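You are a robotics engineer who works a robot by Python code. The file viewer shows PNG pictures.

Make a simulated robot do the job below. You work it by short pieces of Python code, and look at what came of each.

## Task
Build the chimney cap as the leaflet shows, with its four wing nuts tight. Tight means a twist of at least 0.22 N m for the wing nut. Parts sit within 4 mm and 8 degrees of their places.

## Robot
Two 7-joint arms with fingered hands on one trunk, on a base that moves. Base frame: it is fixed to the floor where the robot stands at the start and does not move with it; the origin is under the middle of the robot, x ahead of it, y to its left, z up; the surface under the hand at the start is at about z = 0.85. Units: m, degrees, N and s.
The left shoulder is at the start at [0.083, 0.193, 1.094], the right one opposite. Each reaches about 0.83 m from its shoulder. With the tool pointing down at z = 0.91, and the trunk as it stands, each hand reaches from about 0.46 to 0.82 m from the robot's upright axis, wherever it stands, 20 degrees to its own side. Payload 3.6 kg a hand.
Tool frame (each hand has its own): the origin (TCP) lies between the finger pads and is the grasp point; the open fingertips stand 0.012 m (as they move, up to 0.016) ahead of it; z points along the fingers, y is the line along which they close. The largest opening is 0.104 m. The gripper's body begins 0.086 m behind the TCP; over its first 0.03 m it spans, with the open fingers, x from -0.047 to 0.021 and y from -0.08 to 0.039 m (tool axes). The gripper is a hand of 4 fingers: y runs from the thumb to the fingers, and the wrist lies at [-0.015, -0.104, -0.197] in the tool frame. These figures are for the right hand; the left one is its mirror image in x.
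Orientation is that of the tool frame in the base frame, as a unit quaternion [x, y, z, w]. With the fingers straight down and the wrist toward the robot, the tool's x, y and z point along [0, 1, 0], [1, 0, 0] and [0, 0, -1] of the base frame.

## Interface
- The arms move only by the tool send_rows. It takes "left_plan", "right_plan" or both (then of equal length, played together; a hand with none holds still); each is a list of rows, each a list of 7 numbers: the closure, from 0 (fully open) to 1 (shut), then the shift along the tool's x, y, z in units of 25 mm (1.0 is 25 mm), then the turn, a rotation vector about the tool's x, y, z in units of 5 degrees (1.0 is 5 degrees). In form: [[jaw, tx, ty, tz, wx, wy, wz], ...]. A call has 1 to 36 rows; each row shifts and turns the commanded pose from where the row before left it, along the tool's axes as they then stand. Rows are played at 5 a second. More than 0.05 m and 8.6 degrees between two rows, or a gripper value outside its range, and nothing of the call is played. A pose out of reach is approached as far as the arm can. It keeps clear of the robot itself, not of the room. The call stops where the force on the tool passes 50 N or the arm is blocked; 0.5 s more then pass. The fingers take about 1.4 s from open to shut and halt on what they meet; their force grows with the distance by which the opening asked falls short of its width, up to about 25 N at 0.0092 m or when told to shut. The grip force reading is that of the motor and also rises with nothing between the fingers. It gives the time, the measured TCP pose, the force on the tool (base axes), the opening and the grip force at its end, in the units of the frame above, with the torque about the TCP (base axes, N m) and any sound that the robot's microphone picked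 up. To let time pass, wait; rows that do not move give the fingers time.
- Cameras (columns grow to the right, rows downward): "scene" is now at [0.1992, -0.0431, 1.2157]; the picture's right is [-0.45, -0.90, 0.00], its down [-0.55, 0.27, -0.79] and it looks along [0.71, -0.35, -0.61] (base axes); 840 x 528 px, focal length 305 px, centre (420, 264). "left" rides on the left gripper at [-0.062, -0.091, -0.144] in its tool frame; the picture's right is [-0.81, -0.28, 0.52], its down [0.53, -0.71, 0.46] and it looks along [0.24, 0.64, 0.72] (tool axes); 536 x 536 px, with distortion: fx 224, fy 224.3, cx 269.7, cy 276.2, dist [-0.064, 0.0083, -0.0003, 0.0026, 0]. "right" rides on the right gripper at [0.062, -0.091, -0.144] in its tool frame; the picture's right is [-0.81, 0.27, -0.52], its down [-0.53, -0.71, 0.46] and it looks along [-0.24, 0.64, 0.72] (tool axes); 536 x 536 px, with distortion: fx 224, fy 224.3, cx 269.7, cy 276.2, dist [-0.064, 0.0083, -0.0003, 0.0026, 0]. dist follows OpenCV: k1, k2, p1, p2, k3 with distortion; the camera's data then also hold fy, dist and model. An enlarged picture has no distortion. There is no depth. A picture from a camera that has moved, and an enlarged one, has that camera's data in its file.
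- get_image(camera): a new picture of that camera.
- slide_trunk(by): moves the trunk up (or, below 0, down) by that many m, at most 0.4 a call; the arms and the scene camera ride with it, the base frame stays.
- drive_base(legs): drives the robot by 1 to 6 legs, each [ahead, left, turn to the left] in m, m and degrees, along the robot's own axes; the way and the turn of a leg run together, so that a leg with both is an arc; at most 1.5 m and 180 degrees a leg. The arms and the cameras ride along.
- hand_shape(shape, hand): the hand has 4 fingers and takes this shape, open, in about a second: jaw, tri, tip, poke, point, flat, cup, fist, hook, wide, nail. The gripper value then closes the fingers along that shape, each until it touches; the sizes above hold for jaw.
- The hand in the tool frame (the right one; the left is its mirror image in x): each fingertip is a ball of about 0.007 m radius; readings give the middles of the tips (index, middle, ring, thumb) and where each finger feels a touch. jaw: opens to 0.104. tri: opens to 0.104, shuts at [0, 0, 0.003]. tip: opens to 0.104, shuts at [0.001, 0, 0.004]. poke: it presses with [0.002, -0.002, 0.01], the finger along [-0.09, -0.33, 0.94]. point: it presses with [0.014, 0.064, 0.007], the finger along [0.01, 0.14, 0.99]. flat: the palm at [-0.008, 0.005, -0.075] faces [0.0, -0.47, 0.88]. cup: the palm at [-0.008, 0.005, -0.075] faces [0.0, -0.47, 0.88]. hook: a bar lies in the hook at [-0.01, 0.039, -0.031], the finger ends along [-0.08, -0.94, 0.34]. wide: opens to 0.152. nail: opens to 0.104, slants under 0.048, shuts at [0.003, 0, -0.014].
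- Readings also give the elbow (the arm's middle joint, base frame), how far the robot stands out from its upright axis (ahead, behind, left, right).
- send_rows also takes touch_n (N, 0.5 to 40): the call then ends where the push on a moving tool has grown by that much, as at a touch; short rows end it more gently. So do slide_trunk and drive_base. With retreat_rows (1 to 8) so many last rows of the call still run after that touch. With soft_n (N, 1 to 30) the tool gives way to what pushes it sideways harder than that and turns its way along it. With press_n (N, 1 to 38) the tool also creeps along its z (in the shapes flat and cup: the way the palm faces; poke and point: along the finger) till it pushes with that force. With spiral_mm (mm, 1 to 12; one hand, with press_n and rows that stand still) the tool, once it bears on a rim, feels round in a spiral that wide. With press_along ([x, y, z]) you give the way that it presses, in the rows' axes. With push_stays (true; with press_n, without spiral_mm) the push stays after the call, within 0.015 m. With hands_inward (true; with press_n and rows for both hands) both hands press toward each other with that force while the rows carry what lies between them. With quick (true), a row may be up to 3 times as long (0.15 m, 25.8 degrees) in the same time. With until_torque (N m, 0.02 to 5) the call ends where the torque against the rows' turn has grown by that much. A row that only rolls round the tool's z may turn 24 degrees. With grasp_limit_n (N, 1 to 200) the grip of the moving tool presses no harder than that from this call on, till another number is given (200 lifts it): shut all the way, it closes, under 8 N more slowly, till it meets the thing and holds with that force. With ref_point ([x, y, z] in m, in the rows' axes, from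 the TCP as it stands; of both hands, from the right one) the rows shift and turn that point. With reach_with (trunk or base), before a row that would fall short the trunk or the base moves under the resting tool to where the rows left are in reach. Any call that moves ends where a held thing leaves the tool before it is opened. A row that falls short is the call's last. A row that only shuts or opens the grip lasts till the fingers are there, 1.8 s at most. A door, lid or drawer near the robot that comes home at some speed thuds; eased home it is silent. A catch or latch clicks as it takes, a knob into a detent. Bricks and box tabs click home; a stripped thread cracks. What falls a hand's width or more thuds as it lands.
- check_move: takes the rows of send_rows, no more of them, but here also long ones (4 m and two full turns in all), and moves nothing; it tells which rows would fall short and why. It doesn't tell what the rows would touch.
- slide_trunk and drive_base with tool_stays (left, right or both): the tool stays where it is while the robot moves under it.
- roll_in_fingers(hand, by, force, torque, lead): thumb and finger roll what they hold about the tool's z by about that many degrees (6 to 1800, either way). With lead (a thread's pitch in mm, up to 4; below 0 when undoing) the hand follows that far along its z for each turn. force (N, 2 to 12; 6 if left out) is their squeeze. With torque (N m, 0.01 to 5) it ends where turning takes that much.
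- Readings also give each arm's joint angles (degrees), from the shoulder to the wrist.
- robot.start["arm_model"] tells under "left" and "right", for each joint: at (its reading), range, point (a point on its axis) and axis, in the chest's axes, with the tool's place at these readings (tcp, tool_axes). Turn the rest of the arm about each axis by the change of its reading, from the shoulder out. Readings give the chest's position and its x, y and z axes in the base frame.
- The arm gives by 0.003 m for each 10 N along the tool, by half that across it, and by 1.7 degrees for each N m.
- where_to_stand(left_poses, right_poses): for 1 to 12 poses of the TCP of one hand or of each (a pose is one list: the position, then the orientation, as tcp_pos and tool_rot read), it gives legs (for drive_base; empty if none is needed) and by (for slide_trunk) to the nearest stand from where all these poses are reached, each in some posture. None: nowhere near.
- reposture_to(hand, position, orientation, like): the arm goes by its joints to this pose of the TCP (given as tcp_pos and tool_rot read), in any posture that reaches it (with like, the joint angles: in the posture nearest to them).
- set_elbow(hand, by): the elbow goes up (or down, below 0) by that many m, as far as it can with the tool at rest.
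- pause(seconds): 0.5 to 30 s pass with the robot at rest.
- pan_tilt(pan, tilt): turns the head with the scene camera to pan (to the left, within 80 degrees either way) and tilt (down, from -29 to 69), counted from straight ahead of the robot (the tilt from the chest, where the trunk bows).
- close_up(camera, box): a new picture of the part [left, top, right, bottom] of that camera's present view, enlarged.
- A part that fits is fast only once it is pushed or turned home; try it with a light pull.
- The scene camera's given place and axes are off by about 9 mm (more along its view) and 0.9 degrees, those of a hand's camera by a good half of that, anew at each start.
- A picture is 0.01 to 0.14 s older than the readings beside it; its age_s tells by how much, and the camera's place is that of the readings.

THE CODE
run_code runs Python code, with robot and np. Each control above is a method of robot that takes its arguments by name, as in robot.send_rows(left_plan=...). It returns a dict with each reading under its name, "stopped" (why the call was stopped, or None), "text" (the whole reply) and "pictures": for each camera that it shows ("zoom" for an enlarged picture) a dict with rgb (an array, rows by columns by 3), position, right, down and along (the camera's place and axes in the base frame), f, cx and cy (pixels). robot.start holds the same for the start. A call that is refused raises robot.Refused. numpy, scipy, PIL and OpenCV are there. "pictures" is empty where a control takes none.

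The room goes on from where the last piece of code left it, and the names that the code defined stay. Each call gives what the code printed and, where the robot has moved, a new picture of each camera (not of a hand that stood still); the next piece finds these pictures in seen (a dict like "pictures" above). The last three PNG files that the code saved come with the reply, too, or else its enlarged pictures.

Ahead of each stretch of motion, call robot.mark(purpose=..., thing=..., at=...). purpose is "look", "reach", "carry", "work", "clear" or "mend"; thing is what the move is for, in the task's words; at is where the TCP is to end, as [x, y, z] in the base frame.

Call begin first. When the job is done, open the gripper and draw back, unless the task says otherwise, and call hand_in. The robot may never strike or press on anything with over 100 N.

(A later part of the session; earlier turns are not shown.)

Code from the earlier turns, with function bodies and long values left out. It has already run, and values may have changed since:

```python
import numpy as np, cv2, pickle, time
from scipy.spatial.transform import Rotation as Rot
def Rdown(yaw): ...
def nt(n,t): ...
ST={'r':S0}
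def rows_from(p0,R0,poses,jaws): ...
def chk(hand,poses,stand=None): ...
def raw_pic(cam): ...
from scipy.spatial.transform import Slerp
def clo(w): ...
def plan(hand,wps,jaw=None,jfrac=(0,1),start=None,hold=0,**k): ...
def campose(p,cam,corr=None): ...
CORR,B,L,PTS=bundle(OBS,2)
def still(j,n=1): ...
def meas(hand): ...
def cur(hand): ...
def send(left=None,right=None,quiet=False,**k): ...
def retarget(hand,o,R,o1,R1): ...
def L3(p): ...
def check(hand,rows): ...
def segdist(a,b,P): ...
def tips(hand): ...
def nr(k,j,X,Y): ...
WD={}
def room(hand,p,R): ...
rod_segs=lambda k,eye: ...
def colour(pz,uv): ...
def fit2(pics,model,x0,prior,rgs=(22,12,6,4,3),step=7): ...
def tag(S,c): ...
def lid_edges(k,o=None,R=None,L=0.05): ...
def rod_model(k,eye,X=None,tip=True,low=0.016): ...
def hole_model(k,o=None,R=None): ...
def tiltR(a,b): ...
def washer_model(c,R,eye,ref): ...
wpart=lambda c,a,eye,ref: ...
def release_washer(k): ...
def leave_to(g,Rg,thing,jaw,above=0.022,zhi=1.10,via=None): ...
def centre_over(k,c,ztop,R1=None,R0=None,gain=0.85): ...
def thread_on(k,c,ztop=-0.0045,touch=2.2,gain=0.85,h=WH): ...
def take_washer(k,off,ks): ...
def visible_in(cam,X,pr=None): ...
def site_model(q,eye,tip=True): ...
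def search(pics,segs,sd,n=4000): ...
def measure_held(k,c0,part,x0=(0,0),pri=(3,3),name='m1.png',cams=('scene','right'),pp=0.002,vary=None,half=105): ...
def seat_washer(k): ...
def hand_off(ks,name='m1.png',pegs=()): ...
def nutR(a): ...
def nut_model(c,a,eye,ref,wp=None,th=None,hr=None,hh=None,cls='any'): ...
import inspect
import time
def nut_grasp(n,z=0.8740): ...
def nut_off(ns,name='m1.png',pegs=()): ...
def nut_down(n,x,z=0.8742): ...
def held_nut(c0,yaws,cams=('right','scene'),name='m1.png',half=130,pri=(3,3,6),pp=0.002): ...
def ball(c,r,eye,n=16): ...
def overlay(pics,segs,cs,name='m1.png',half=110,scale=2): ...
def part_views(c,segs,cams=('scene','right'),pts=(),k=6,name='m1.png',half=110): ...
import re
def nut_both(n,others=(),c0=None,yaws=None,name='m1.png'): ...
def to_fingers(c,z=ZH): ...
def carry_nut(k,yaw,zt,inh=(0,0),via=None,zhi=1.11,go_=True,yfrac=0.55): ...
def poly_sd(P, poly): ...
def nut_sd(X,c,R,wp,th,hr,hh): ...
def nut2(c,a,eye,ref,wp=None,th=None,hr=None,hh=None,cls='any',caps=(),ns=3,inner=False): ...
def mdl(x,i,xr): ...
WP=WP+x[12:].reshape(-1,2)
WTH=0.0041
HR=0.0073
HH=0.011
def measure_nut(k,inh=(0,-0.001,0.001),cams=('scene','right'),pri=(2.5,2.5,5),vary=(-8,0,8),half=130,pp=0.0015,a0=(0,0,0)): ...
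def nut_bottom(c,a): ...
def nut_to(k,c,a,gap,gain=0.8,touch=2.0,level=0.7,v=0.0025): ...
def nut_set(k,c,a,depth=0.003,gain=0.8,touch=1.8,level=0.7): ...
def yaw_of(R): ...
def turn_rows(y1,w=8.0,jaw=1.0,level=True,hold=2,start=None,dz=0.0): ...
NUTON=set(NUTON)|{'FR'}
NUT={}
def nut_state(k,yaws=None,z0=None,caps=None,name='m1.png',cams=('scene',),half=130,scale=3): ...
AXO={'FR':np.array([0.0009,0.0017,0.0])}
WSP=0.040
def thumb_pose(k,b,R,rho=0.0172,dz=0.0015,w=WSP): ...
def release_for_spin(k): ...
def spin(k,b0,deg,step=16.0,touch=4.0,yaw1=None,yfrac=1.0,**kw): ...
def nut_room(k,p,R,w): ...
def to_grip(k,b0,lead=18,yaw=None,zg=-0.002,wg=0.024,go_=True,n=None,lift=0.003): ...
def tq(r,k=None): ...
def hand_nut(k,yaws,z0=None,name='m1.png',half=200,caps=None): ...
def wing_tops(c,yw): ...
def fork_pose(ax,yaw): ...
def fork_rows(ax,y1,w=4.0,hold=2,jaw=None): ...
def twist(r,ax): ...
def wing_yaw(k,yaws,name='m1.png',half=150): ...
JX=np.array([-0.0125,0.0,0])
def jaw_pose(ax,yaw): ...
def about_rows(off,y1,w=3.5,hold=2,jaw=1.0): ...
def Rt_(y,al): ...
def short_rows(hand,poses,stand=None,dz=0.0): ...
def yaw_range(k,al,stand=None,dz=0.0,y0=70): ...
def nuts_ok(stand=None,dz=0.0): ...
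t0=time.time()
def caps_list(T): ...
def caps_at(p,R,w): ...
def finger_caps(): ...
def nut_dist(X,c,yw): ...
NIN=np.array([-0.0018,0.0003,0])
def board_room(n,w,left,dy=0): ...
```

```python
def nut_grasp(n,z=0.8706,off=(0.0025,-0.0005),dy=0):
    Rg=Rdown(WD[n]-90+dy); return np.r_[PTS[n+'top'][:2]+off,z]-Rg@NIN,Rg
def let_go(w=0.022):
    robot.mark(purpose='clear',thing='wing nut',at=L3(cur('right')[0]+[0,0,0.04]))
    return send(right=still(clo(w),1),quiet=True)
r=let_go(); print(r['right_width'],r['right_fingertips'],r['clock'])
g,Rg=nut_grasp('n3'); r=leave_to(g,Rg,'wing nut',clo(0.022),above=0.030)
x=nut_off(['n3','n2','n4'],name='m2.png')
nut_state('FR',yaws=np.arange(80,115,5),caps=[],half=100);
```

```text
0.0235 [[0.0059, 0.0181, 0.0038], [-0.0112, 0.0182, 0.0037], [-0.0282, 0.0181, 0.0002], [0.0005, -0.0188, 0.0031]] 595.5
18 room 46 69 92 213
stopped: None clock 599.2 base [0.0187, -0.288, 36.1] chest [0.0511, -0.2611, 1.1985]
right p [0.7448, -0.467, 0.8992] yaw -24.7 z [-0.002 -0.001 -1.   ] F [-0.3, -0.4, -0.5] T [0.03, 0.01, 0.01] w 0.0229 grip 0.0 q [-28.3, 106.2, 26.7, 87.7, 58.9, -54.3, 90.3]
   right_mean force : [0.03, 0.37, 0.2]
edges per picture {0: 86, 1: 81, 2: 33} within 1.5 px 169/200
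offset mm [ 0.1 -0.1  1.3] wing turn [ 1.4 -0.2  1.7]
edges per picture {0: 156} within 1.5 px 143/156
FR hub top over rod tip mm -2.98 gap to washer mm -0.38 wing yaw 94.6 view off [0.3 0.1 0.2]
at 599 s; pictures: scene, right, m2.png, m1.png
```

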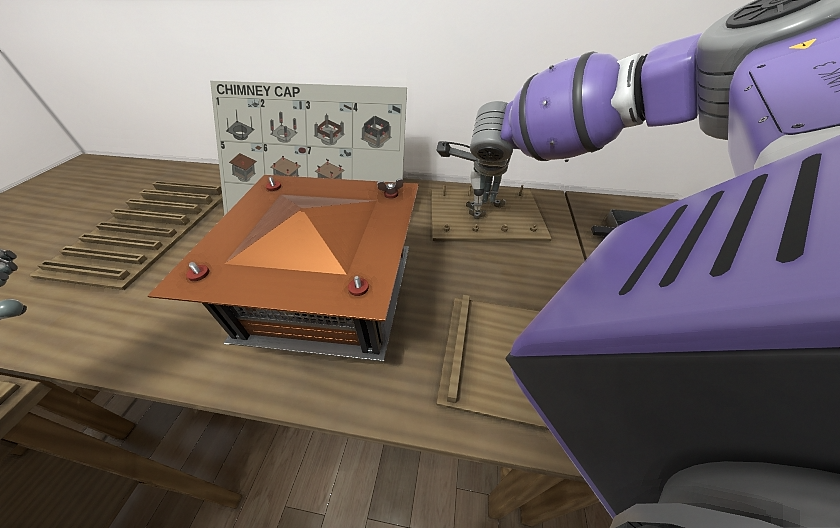

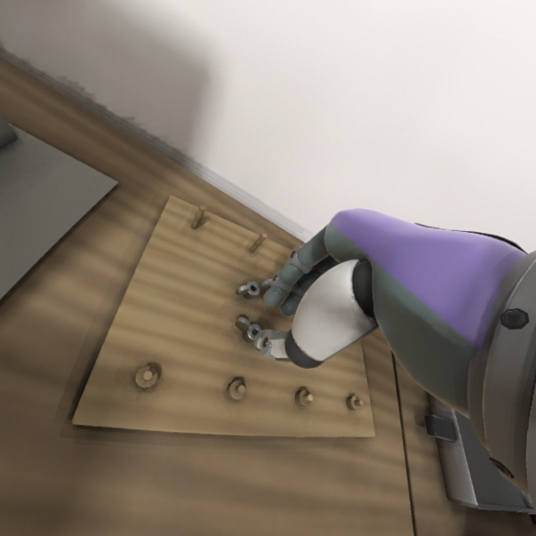

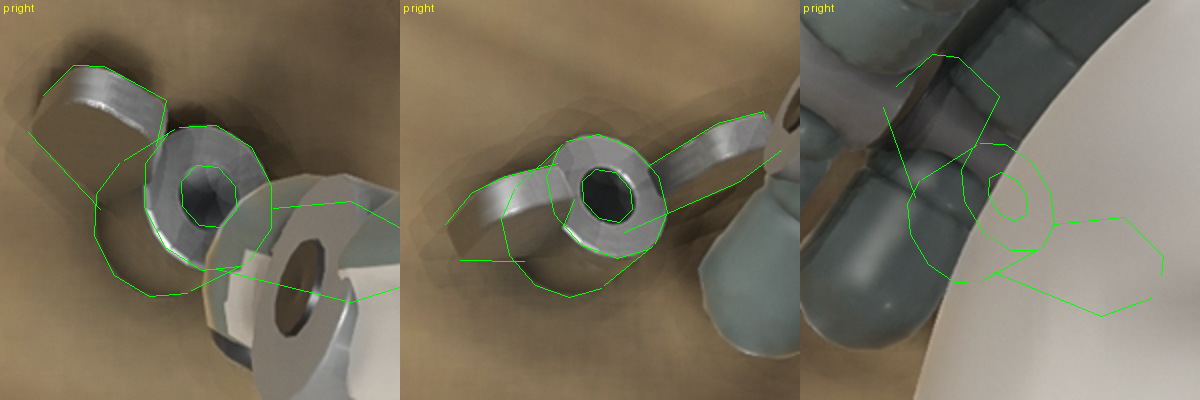

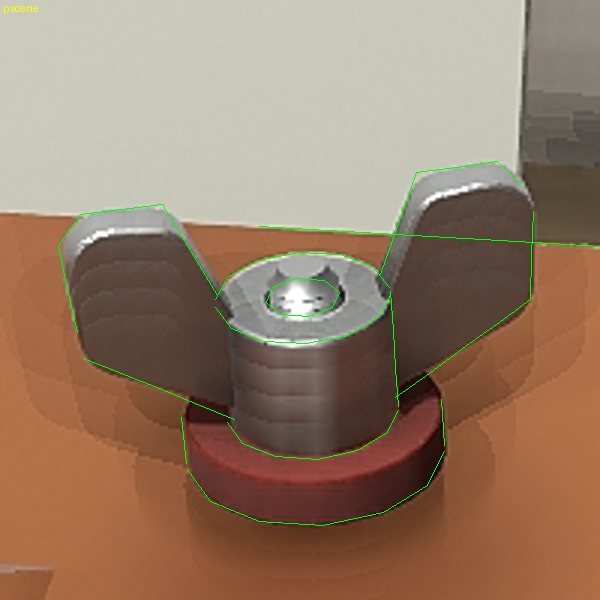

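```python
def nut_down(n,x,dy=0,z=0.8703):
    e=campose(raw_pic('right'),'right')[0]; c=PTS[n+'top']+x[:3]; c=e+(c-e)*(0.8728-e[2])/(c[2]-e[2]); Rg=Rdown(WD[n]-90+dy)
    g=np.r_[c[:2],z]+Rg@(np.array([0.0003,0.0004,0])-NIN); p,R=cur('right'); print('goal',np.round(g,4))
    robot.mark(purpose='reach',thing='wing nut',at=L3(g)); m=(g+[0,0,0.004],Rg)
    rows=plan('right',[(np.r_[g[:2],g[2]+0.02],Rg),m],v=0.005,w=2,acc=0.003,blend=0.004,vend=0.002)+plan('right',[(g,Rg)],start=m,v=0.0015,acc=0.01,hold=2)
    r=send(right=rows,touch_n=2.0); print('miss mm',np.round(Rg.T@(meas('right')[0]-g)*1000,1),r['right_fingertips']); return r
WD['n3']+=0.7
r=nut_down('n3',x)
p,R=meas('right'); c,a=held_nut(p+R@NIN+[0,0,0.001],[WD['n3']],pri=(0.1,0.1,4),half=130)
```

```text
goal [ 0.7425 -0.4651  0.8703]
stopped: None clock 601.8 base [0.0187, -0.288, 36.1] chest [0.0511, -0.2611, 1.1985]
right p [0.7431, -0.4654, 0.8714] yaw -24.2 z [-0.002 -0.001 -1.   ] F [0.6, -0.5, 0.1] T [0.02, 0.0, -0.02] w 0.0229 grip 0.1 q [-34.0, 108.4, 26.4, 86.1, 57.5, -49.6, 94.7]
   right_mean force : [0.19, -0.01, 0.15]
miss mm [-0.1  0.7 -1.1] [[0.0059, 0.0181, 0.0038], [-0.0112, 0.0182, 0.0037], [-0.0282, 0.0181, 0.0002], [0.0005, -0.0188, 0.0031]]
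edges per picture {0: 94} within 1.5 px 79/94
in hand [-3.3 -1.3 -1.6] angles [ 0.  -0.  66.9]
at 602 s; pictures: scene, right, m1.png
```

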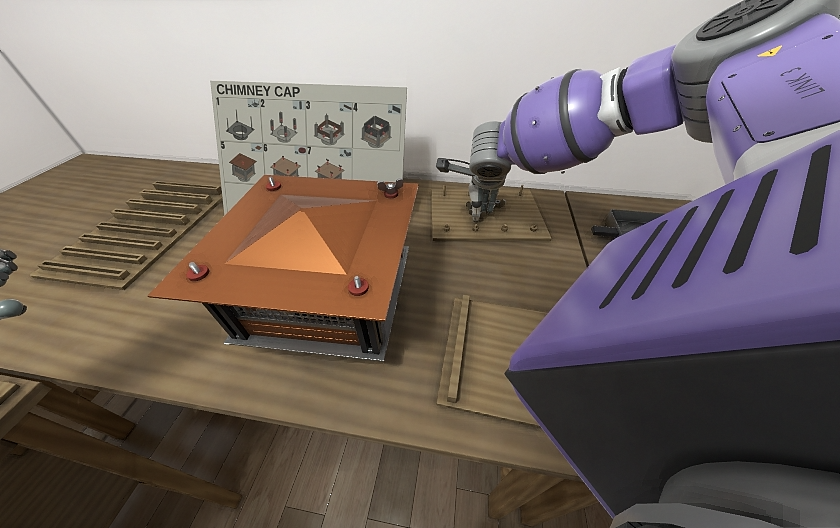

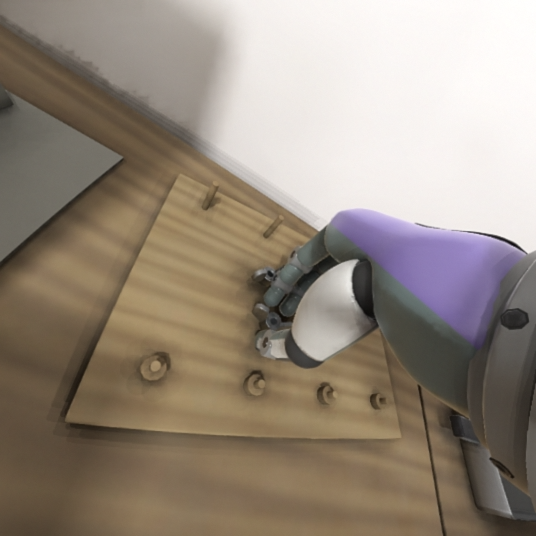

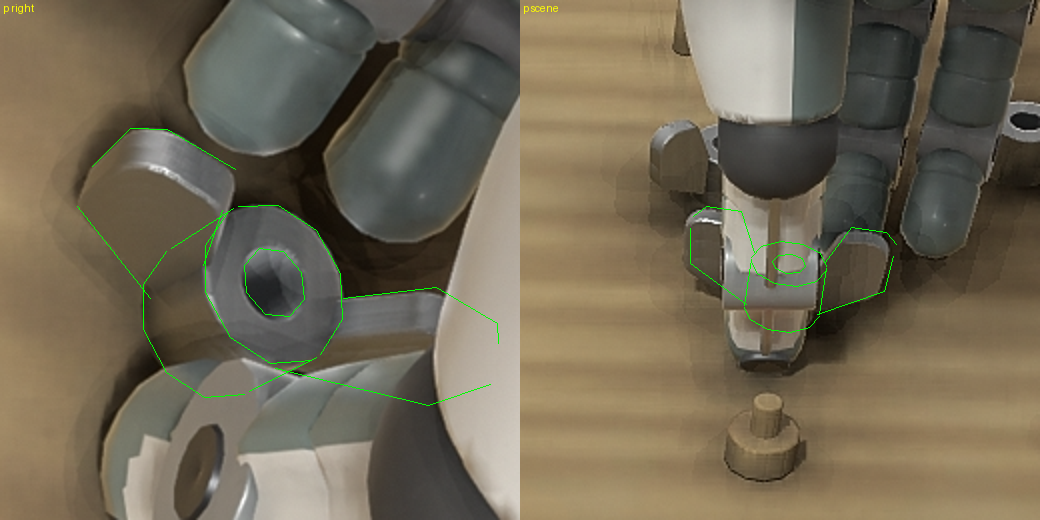

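```python
r=send(right=[[clo(0.022),-0.001/0.025,-0.0004/0.025,0.001/0.025,0,0,0]]+still(1.0,3),grasp_limit_n=7.5); print(r['right_fingertips'])
p,R=meas('right'); part_views(p,[],cams=('scene','right'),half=130);
```

```text
stopped: None clock 603.1 base [0.0187, -0.2881, 36.1] chest [0.0509, -0.2611, 1.1985]
right p [0.7414, -0.4652, 0.8706] yaw -24.2 z [-0.002 -0.001 -1.   ] F [-1.0, 0.3, 2.4] T [0.03, 0.06, -0.02] w 0.006 grip 7.5 q [-33.8, 108.3, 26.3, 86.4, 57.3, -49.8, 94.8]
   right_mean force : [0.08, 0.47, 2.87]
   right_touch : [[0.005, 0.0054, 0.0066], [-0.0091, 0.0029, 0.0043], None, [0.001, -0.0112, 0.0062]]
[[0.0061, 0.0098, 0.0041], [-0.0119, 0.0083, 0.0047], [-0.0286, 0.0056, -0.001], [0.0004, -0.0148, 0.0032]]
at 603 s; pictures: scene, right, m1.png
```

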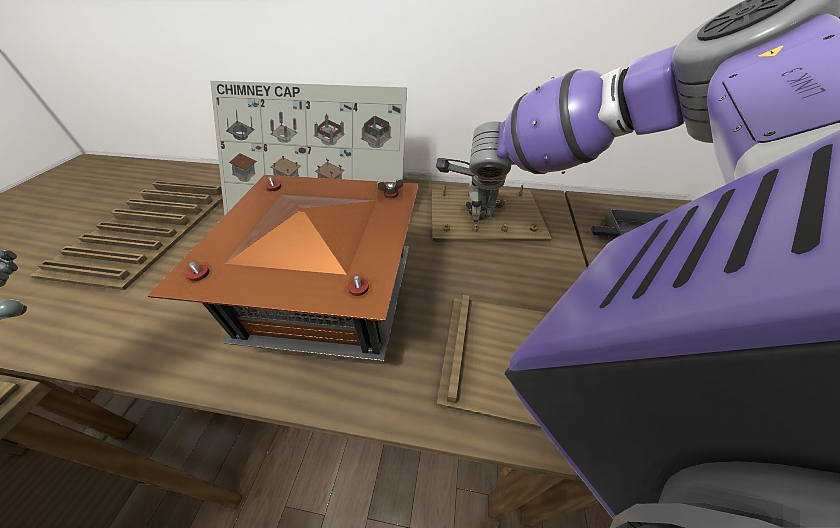

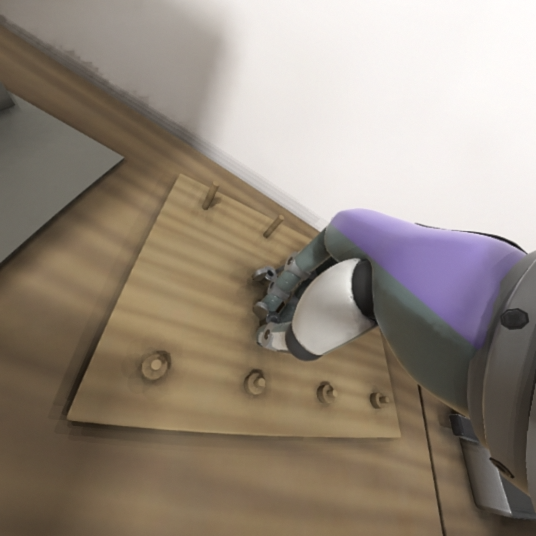

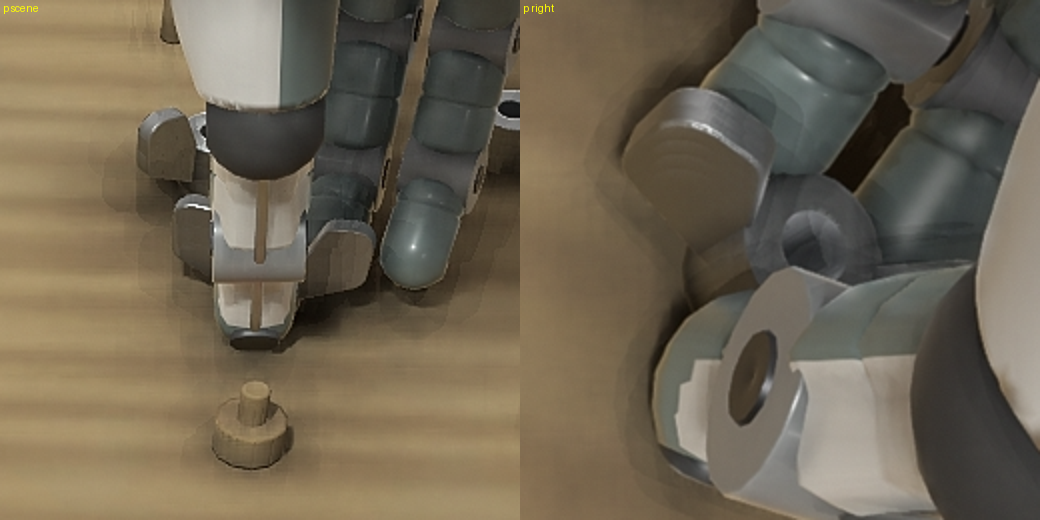

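```python
src=inspect.getsource(carry_nut).replace("v=0.032,acc=0.007","v=0.032,w=8.0,acc=0.007"); exec(src); CARRY_SRC=src
t,Rt=carry_nut('NR',135,1.0755,inh=(-0.002,-0.001),zhi=1.105,yfrac=0.6)
c,a=measure_nut('NR',inh=(-0.002,-0.001,0),half=160,cams=('scene','right','left')); print('bottom - tip',np.round((nut_bottom(c,a)-PTS['tNR'])*1000,1))
```

```text
33 room 25 50 86 207
stopped: None clock 609.8 base [0.0187, -0.2881, 36.1] chest [0.0526, -0.2606, 1.1984]
right p [0.4048, -0.2152, 1.0761] yaw 134.8 z [-0.     0.006 -1.   ] F [0.1, 0.0, -1.3] T [-0.04, -0.04, 0.03] w 0.0046 grip 5.3 q [-12.4, 114.7, 46.3, 121.6, 140.5, -62.6, -60.5]
   right_mean force : [0.32, -0.34, -0.99]
   right_touch : [[0.0043, 0.0048, 0.0039], [-0.0091, 0.004, 0.0041], None, [-0.001, -0.0066, 0.0029]]
[[0.0062, 0.0092, 0.0038], [-0.0119, 0.0083, 0.0047], [-0.0273, 0.0024, -0.0001], [-0.0001, -0.0125, 0.0028]] [0.4329, -0.5625, 1.2941]
edges per picture {0: 133, 1: 97, 2: 35, 3: 74} within 1.5 px 289/339
top - rod tip mm [-0.5 -1.  19.5] sd [0.09 0.06 0.1 ] angles [ -0.1  -0.5 227.8] views off [ 0.7 -0.2  0.   0.6  1.7  0.   0.3 -0.  -0.5] in hand [-2.3 -0.1 -0.8]
bottom - tip [-0.4 -1.   8.5]
at 610 s; pictures: scene, right, m1.png
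```

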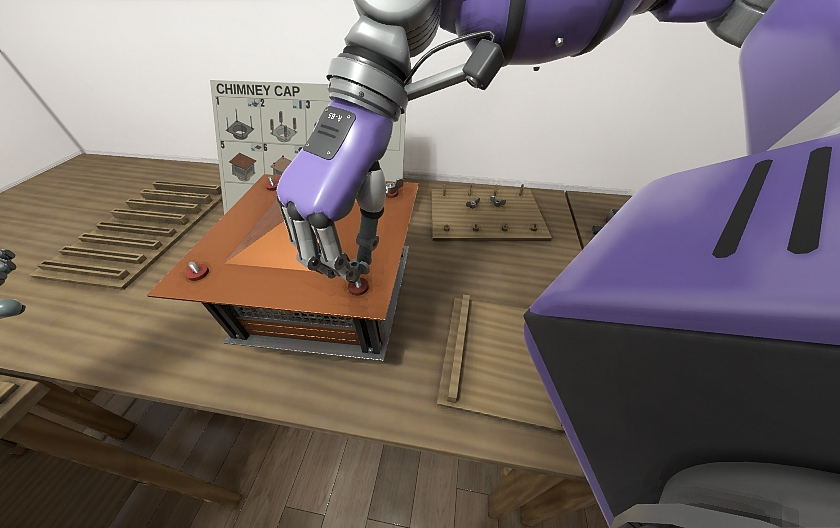

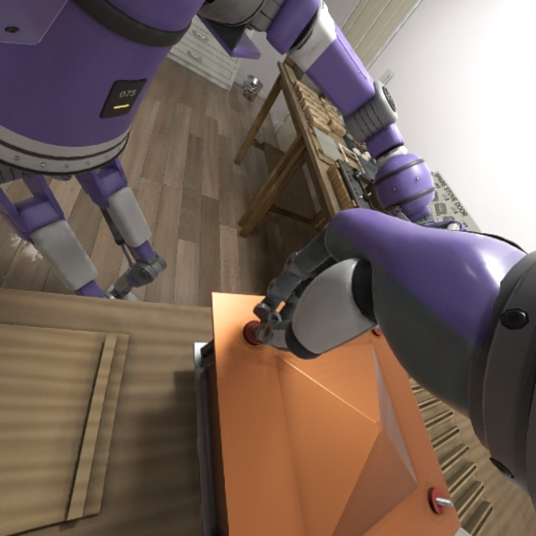

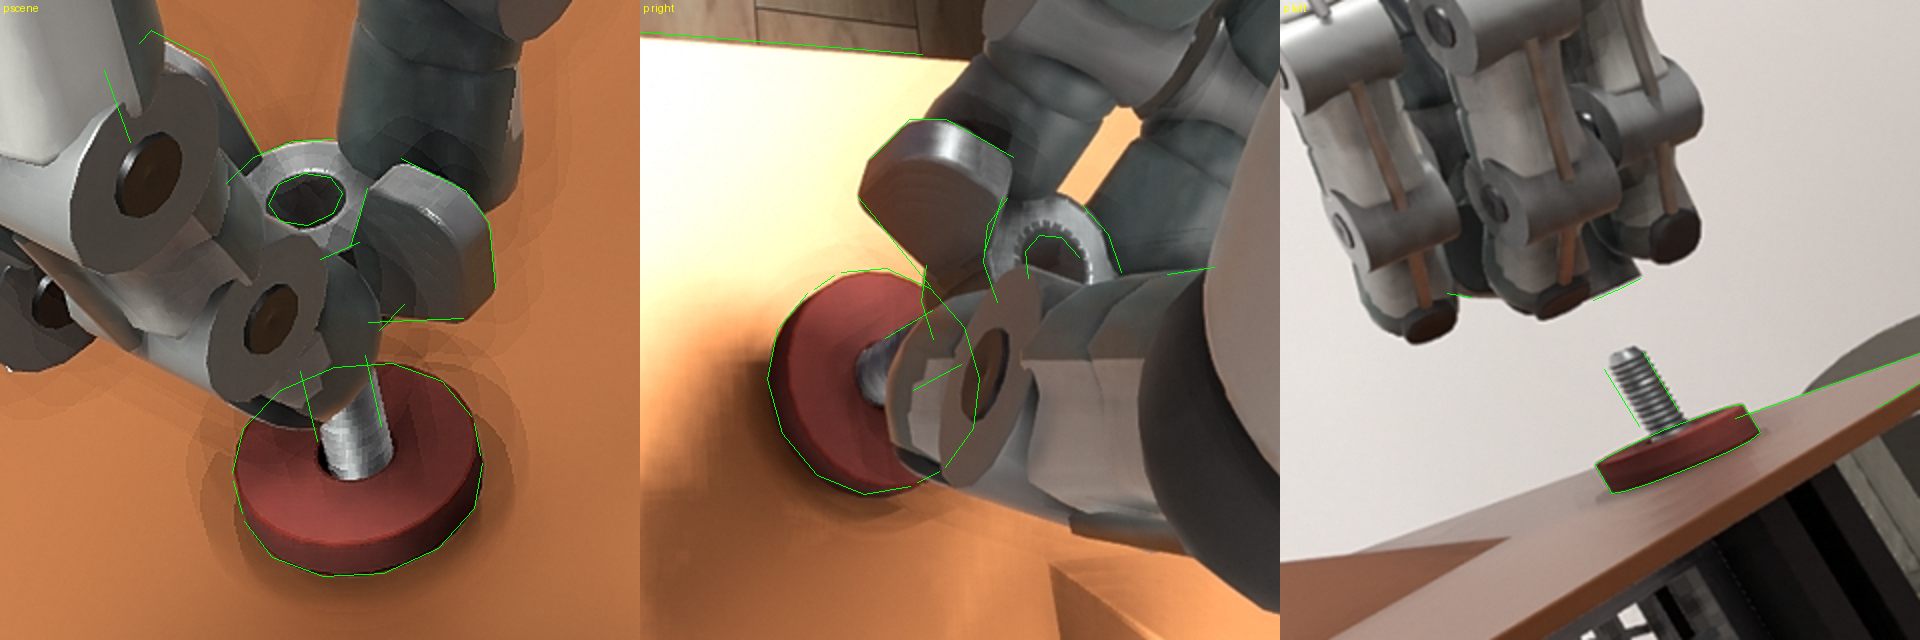

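```python
def nut_on(k,c,a,dxy=None,gain=0.8,touch=1.8,level=0.5,depth=0.0125):
    b=nut_bottom(c,a); T=PTS['t'+k]; xy=b[:2]+(gain*(T-b)[:2] if dxy is None else dxy); gap=b[2]-T[2]; R1=nutR((a[0]*(1-level),a[1]*(1-level),a[2]))
    zs=[gap-0.0005]+list(np.arange(gap-0.0022,0.0019,-0.002))+[0.001,0,-0.001,-0.002,-0.0035,-0.0055,-0.0072,-0.0085]+list(np.arange(-0.0093,-depth-1e-6,-0.0008))
    ps=[retarget('right',b,nutR(a),np.r_[xy,T[2]+z],R1) for z in zs]; p,R=cur('right')
    r=send(right=rows_from(p,R,ps,[1.0]*len(ps))+still(1.0,2),touch_n=touch); print('went down mm %.1f of the gap %.1f'%(1000*(p[2]-meas('right')[0][2]),1000*gap)); return r
r=nut_on('NR',c,a,dxy=np.array([0.0,0.0005]))
c,a=measure_nut('NR',inh=(-0.0023,-0.0001,-0.0008),half=160,vary=(0,),cams=('scene','right','left'),a0=(0,0,3)); print('bottom - tip',np.round((nut_bottom(c,a)-PTS['tNR'])*1000,1))
```

```text
stopped: stopped in row 13 (right hand): the force on the tool changed by as much as was asked; the commanded pose now lies on the row's line, as far along as the tool got clock 612.8 base [0.0187, -0.288, 36.1] chest [0.0527, -0.2606, 1.1984]
right p [0.4047, -0.2146, 1.0594] yaw 134.8 z [-0.     0.006 -1.   ] F [0.2, 1.0, 0.0] T [0.0, 0.01, -0.01] w 0.0044 grip 6.1 q [-14.2, 114.6, 45.3, 122.4, 139.0, -60.4, -61.3]
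   right_touch : [[0.0046, 0.0039, 0.004], [-0.0095, 0.0042, 0.0046], None, [-0.0007, -0.0073, 0.0026]]
   stopped in row 13 (right hand) : the force on the tool changed by as much as was asked; the commanded pose now lies on the row's line, as far along as the tool got
went down mm 16.3 of the gap 8.5
edges per picture {0: 128, 1: 90, 2: 35, 3: 71} within 1.5 px 293/324
top - rod tip mm [-0.6 -0.   3.5] sd [0.08 0.06 0.08] angles [  0.1  -0.4 229.1] views off [ 0.6 -0.2 -0.   0.1  1.4 -0.2  0.3  0.2 -0.5] in hand [-2.1  0.3 -1.2]
bottom - tip [-0.5 -0.  -7.5]
at 613 s; pictures: scene, right, m1.png
```

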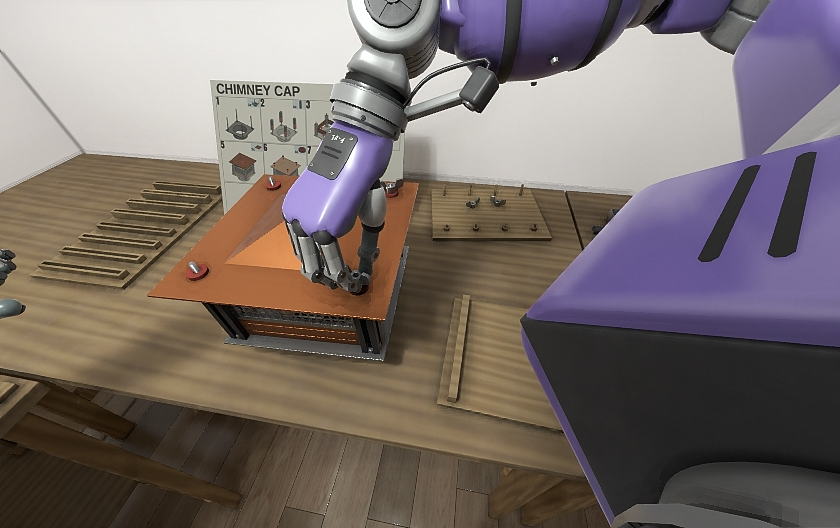

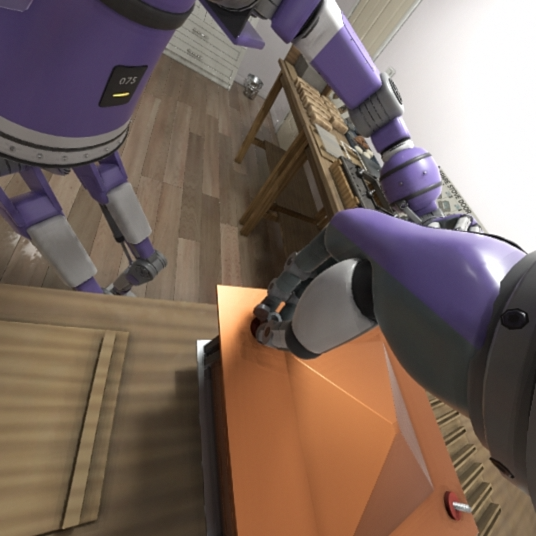

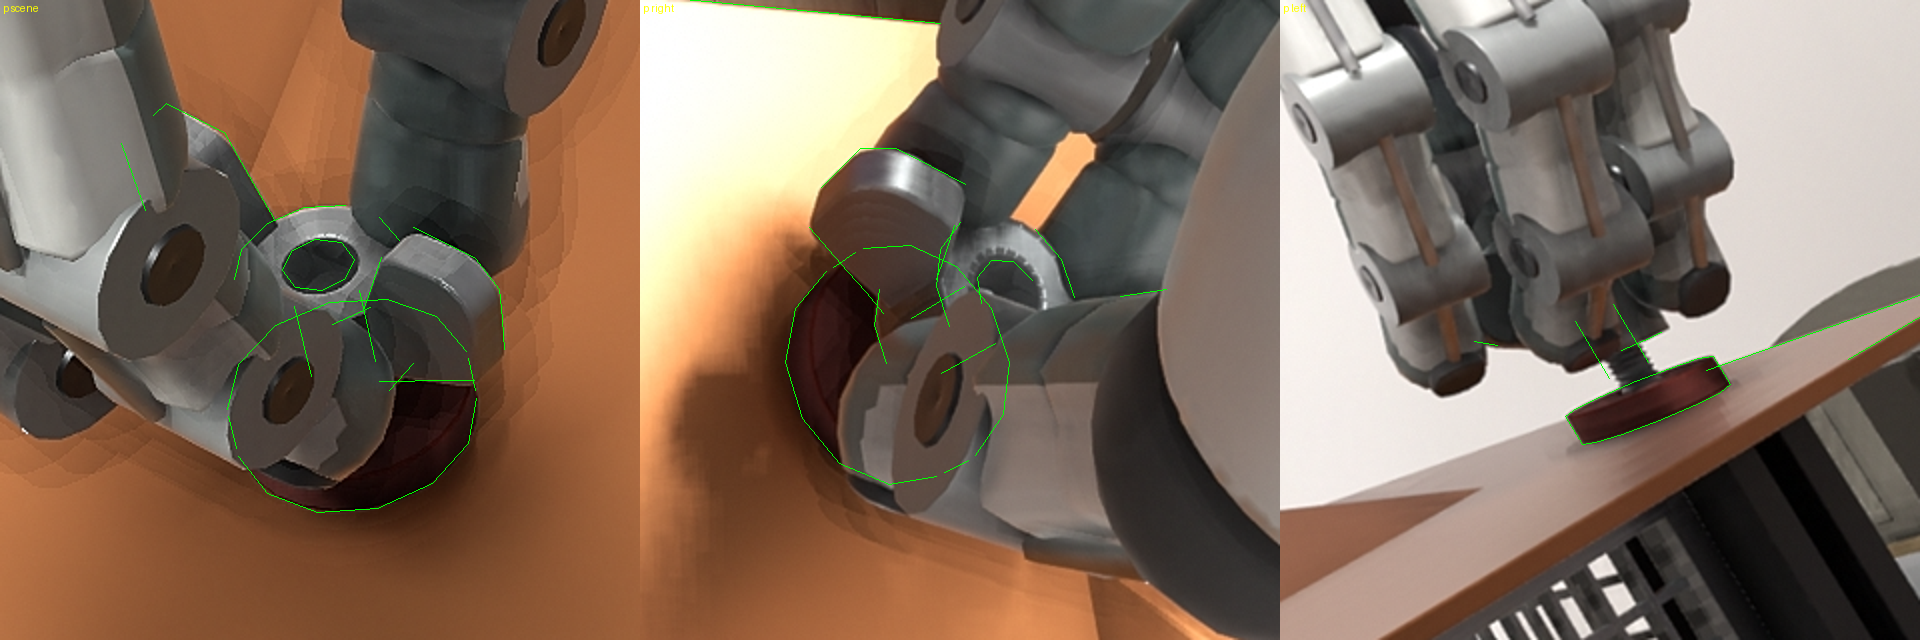

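```python
rows,ax=about_rows(np.array([-0.002,0,0]),86,w=6.0); rows=still(1.0,3)+rows; assert check('right',rows)
robot.mark(purpose='work',thing='wing nut',at=L3(cur('right')[0]))
r=send(right=rows,press_n=2,soft_n=3,until_torque=0.12); print(r['right_fingertips']); NUTON.add('NR')
nut_state('NR',yaws=np.arange(165,205,5),z0=0.002,half=170,scale=2,cams=('scene','left'));
```

```text
stopped: None clock 616.1 base [0.0187, -0.288, 36.1] chest [0.0525, -0.2607, 1.1984]
right p [0.4032, -0.213, 1.056] yaw 86.1 z [ 0.002 -0.006 -1.   ] F [0.6, 0.2, 2.2] T [0.04, 0.0, 0.05] w 0.0064 grip 5.5 q [7.7, 108.6, 28.0, 141.1, 101.2, -45.3, 10.4]
   right_mean force : [0.67, -0.49, 1.28]
   right_touch : [[0.0022, 0.004, 0.0028], [-0.0104, 0.0057, 0.0043], None, [-0.0014, -0.0066, 0.0032]]
[[0.0058, 0.0083, 0.0037], [-0.0101, 0.0084, 0.0035], [-0.0273, 0.0024, -0.0001], [-0.001, -0.0132, 0.0024]]
edges per picture {0: 162, 1: 50} within 1.5 px 197/212
NR hub top over rod tip mm 1.06 gap to washer mm 3.72 wing yaw 13.1 view off [ 0.5 -0.2  0.1  0.2 -0.1 -0.4]
at 616 s; pictures: scene, right, m1.png
```

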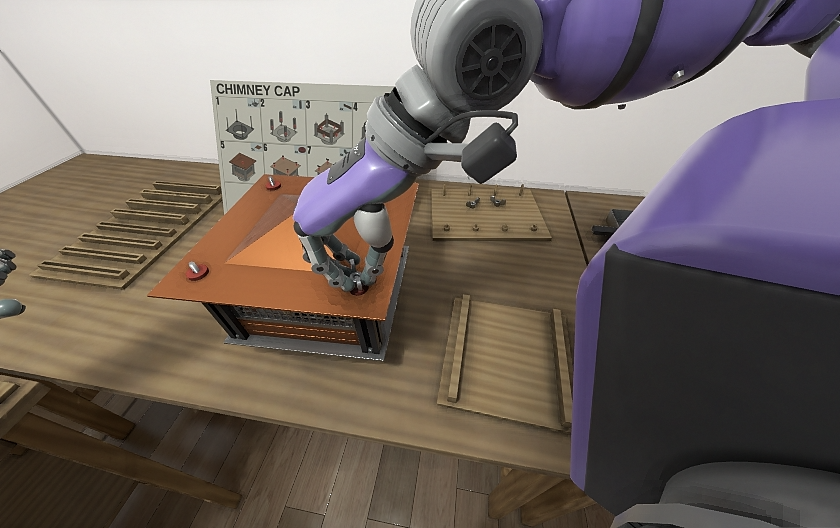

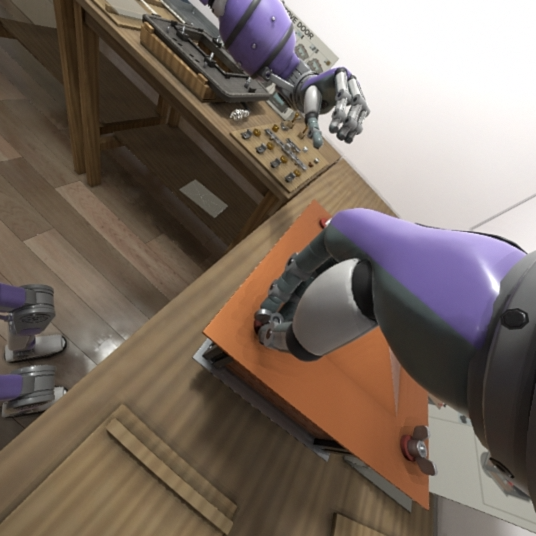

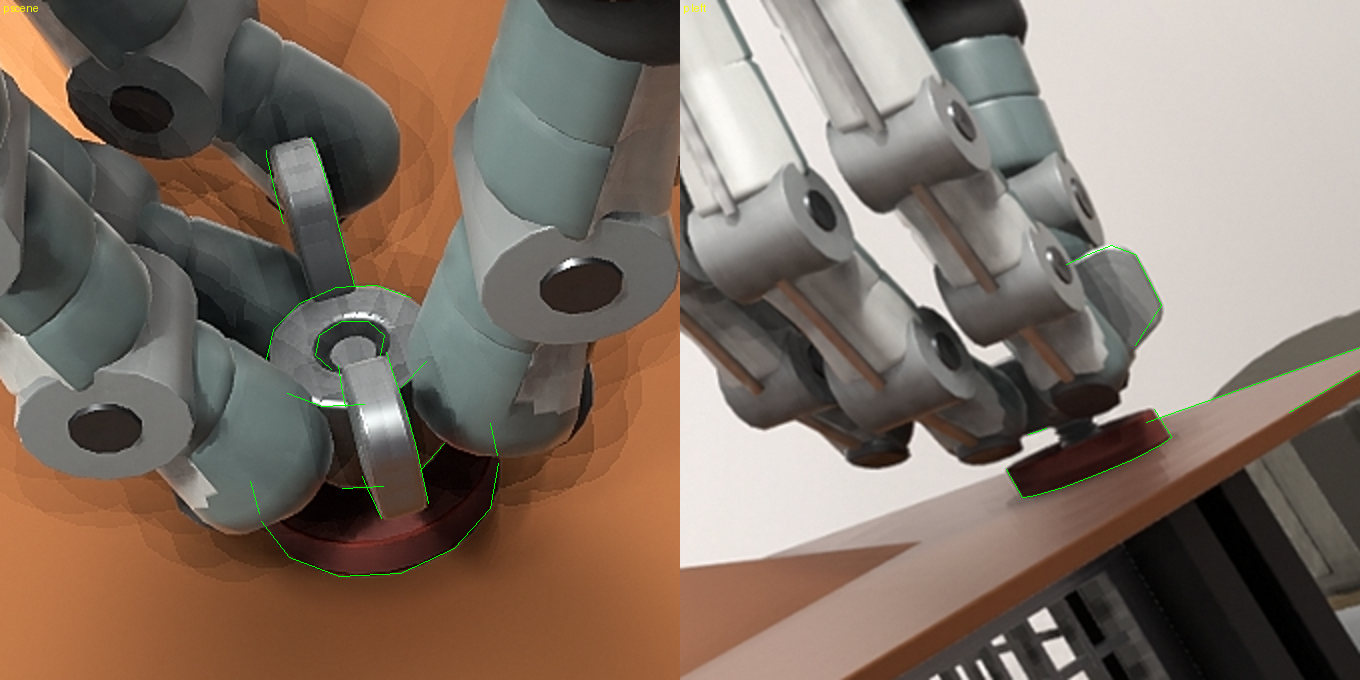

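```python
AXO['NR']=np.array([-0.0003,0.0013,0])
def lid_room(k,p,R,w): return nut_room(k,p,R,w)[2]
def twirl(k,deg,yaw1,yfrac=0.35,step=36.0,go_=True):
    """let go of the hub and circle the thumb round the rod, clockwise; returns the thumb's last bearing"""
    p,R=cur('right'); y0=yaw_of(R); y0+=360*(y0<-90); b=y0+180; n=int(round(deg/step)); assert n<=31
    bs=[b,b-3,b-9,b-22]+[b-22-deg*(i+1)/n for i in range(n)]; ws=[0.018,0.025,0.033]+[WSP]*(n+1); dz=[-0.0012,0.0008]+[0.001]*(n+2)
    u=np.clip((np.arange(n+4)-1)/((n+3)*yfrac),0,1); ys=y0+(yaw1-y0)*u; rho=[0.0172]*4+[0.0183]*(n-1)+[0.0175]
    ps=[thumb_pose(k,bb,Rdown(y),rho=r_,dz=z,w=w) for bb,y,r_,z,w in zip(bs,ys,rho,dz,ws)]
    rows=still(clo(0.018),1)+rows_from(p,R,ps,[clo(w) for w in [0.026,0.034]+[WSP]*(n+2)])
    rm=np.array([room('right',*q) for q in ps]).min(0); lr=min(lid_room(k,*q,w) for q,w in zip(ps,ws)); ok=check('right',rows)
    print(len(rows),'rows; lid %.1f leaflet %.0f'%(lr*1000,rm[2]*1000),'turn per row %.1f'%(np.abs(np.diff(ys)).max()),ok)
    if not go_: return
    assert ok and lr>0.002 and rm[2]>0.01
    robot.mark(purpose='work',thing='wing nut',at=L3(ps[-1][0])); r=send(right=rows,grasp_limit_n=15); assert not r['stopped']; return bs[-1]
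b=twirl('NR',1116,170)
nut_state('NR',z0=-0.002,half=170,scale=2,cams=('scene','left'));
```

```text
36 rows; lid 5.2 leaflet 325 turn per row 7.1 True
stopped: None clock 624.6 base [0.0187, -0.2881, 36.1] chest [0.0526, -0.2608, 1.1984]
right p [0.3628, -0.2157, 1.0594] yaw 170.0 z [-0.004 -0.001 -1.   ] F [0.1, -1.7, -0.1] T [0.01, 0.02, -0.02] w 0.0391 grip 0.1 q [-25.8, 124.2, 57.3, 120.2, 145.4, -74.1, -85.4]
   right_touch : [None, None, None, [-0.0019, -0.0276, 0.0013]]
edges per picture {0: 53, 1: 114} within 1.5 px 133/167
NR hub top over rod tip mm -2.03 gap to washer mm 0.64 wing yaw 177.9 view off [ 0.5 -0.3  0.2  0.3 -0.1 -0.4]
at 625 s; pictures: scene, right, m1.png
```

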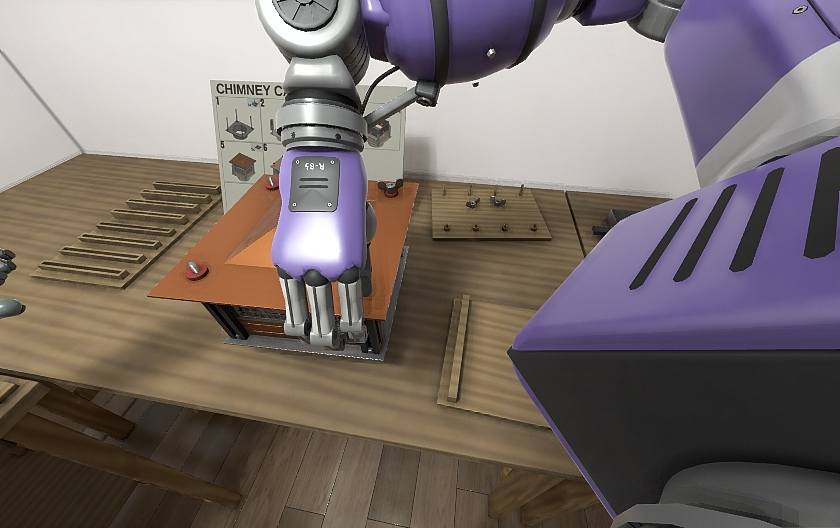

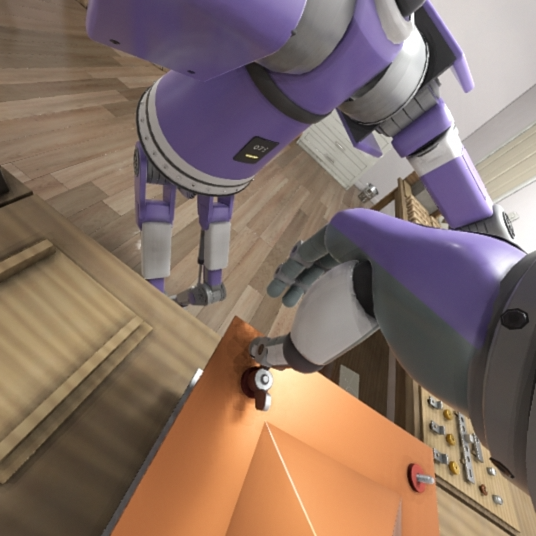

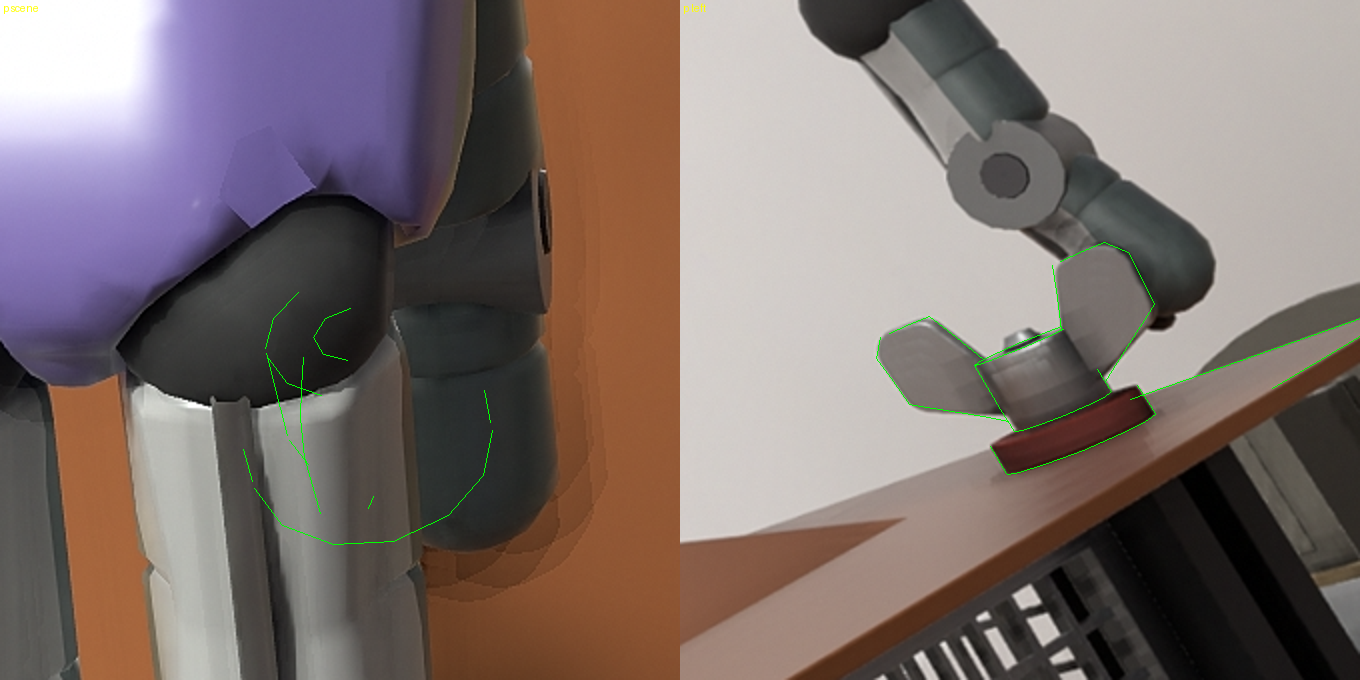

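```python
def spin(k,b0,deg,step=18.0,touch=5.0,yaw1=None,yfrac=1.0):
    p,R=cur('right'); y0=yaw_of(R); y0+=360*(y0<-90); n=int(np.ceil(deg/step)); y1=y0 if yaw1 is None else yaw1
    ps=[thumb_pose(k,b0-deg*(i+1)/n,Rdown(y0+(y1-y0)*min((i+1)/n/yfrac,1)),dz=0.0005) for i in range(n)]
    rows=rows_from(p,R,ps,[clo(WSP)]*n); lr=min(lid_room(k,*q,WSP) for q in ps); print(n,'rows, lid',round(lr*1000,1))
    assert check('right',rows) and lr>0.002
    r=send(right=rows,touch_n=touch); t=tips('right')[3]-PTS['t'+k]-AXO[k]
    b=np.degrees(np.arctan2(t[1],t[0])); print('thumb at bearing %.0f, radius %.1f, height %.1f'%(b,1000*np.hypot(*t[:2]),1000*t[2])); return r,b
r,b=spin('NR',b,320,touch=5.0,yaw1=180)
NUT['NR']=(-0.0027,0); x=wing_yaw('NR',(b-31)%180+np.arange(-12,13,4),'m2.png')
nut_state('NR',z0=-0.0026,yaws=[NUT['NR'][1]],half=120,scale=2,cams=('left',));
```

```text
18 rows, lid 8.8
stopped: stopped in row 17 (right hand): the force on the tool changed by as much as was asked; the commanded pose now lies on the row's line, as far along as the tool got clock 629.6 base [0.0187, -0.2881, 36.1] chest [0.0525, -0.26, 1.198]
right p [0.3885, -0.2277, 1.0595] yaw 178.9 z [ 0.003 -0.    -1.   ] F [3.5, 2.5, -0.6] T [-0.04, 0.01, 0.06] w 0.0403 grip 0.0 q [-27.4, 124.6, 58.0, 115.3, 144.8, -82.5, -95.3]
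   right_touch : [None, None, None, [0.0033, -0.0216, 0.0029]]
   stopped in row 17 (right hand) : the force on the tool changed by as much as was asked; the commanded pose now lies on the row's line, as far along as the tool got
thumb at bearing -58, radius 20.4, height -1.2
edges per picture {0: 19} within 1.5 px 16/19
offset mm [-1.4  2.2  0.1] wing yaw 98.7
edges per picture {0: 83} within 1.5 px 76/83
NR hub top over rod tip mm -2.65 gap to washer mm 0.02 wing yaw 95.1 view off [ 0.3  0.  -1.6]
at 630 s; pictures: scene, right, m2.png, m1.png
```

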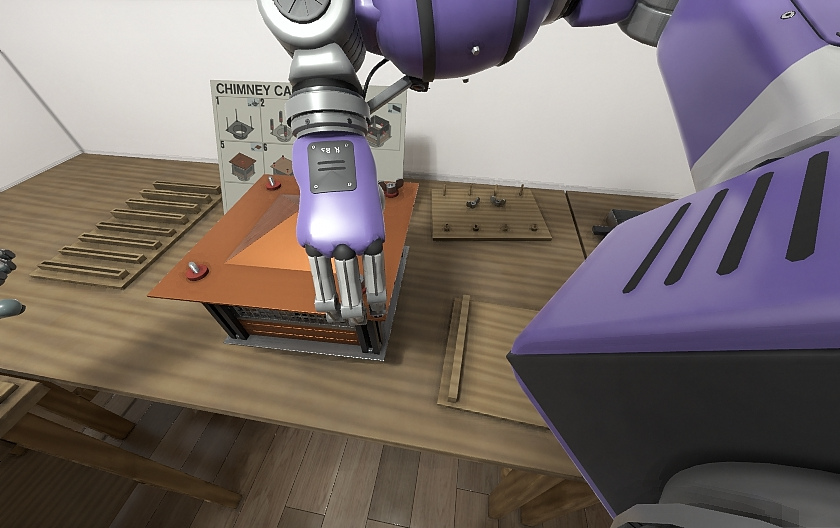

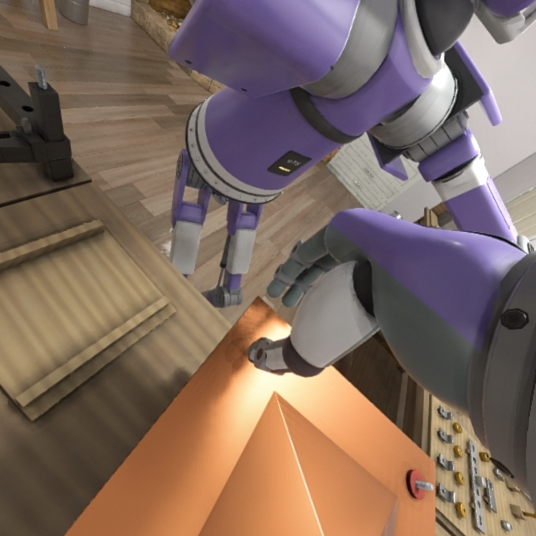

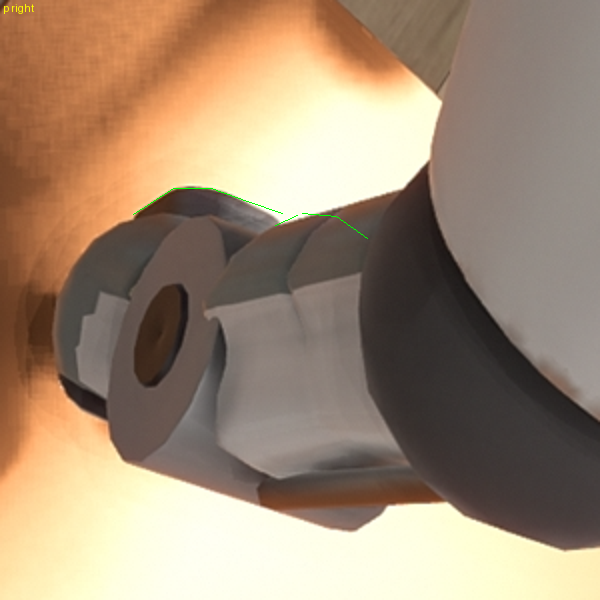

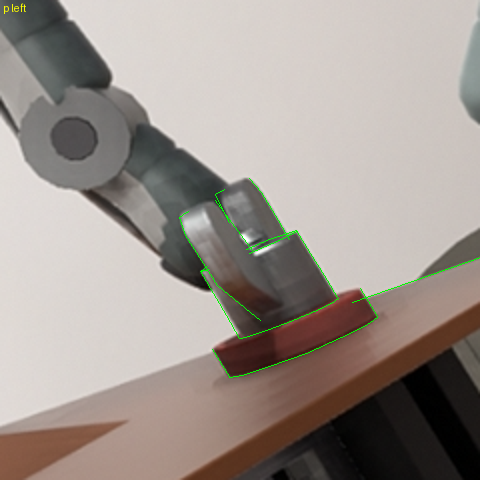

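```python
JX=np.array([-0.0135,0.0,0])
def wing_grip(k,yaw,al=0.0,z=1.0553,wg=0.021,n=4,go_=True):
    p,R=cur('right'); ax=np.r_[(PTS['t'+k]+AXO[k])[:2],z]; Rg=Rt_(yaw,al); g=ax-Rg@JX
    th=lambda p,R,w:p+R@np.array([0,-w/2-0.008,0.003]); a,b=th(p,R,WSP),th(g,Rg,wg); sl=Slerp([0,1],Rot.from_matrix([R,Rg])); ps=[]; ws=[]
    for s in (np.arange(n)+1)/n:
        e=s*s*(3-2*s)*0.5+s*0.5; w=WSP+(wg-WSP)*min(1,e*1.15); Re=sl(e).as_matrix(); X=a+(b-a)*np.array([min(1,e*1.5)]*2+[e*e]); ps.append((X-Re@np.array([0,-w/2-0.008,0.003]),Re)); ws.append(w)
    print(np.round(np.array([nut_room(k,*q,w) for q,w in zip(ps,ws)]).T*1000).astype(int))
    rows=rows_from(p,R,ps,[clo(w) for w in ws])+still(clo(wg),1)+still(1.0,3); assert check('right',rows)
    if not go_: return
    robot.mark(purpose='work',thing='wing nut',at=L3(g)); r=send(right=rows,grasp_limit_n=15); print(r['right_fingertips'],'twist %.3f'%twist(r,ax)); return r
NUT['NR']=(-0.0027,95.1)
r=wing_grip('NR',186,al=11,z=1.0562)
part_views(PTS['tNR'],[],cams=('scene','right','left'),half=160);
```

```text
[[5 7 4 2]
 [3 7 9 8]
 [5 3 1 0]]
stopped: None clock 632.0 base [0.0187, -0.2881, 36.1] chest [0.0523, -0.2603, 1.1981]
right p [0.4066, -0.228, 1.0581] yaw -174.4 z [ 0.184  0.019 -0.983] F [5.0, -0.5, 5.1] T [0.01, 0.03, 0.04] w 0.0108 grip 14.9 q [-24.7, 126.9, 58.1, 117.7, 136.7, -82.9, -96.8]
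   right_mean force : [4.66, 0.03, 2.77]
   right_touch : [[0.0047, 0.0008, 0.003], [-0.0131, 0.0058, 0.0056], None, [0.0009, -0.0037, -0.0001]]
[[0.0068, 0.0054, 0.0024], [-0.0105, 0.0109, 0.0035], [-0.0284, 0.0069, 0.0], [0.0006, -0.0088, 0.0003]] twist 0.110
at 632 s; pictures: scene, right, m1.png
```

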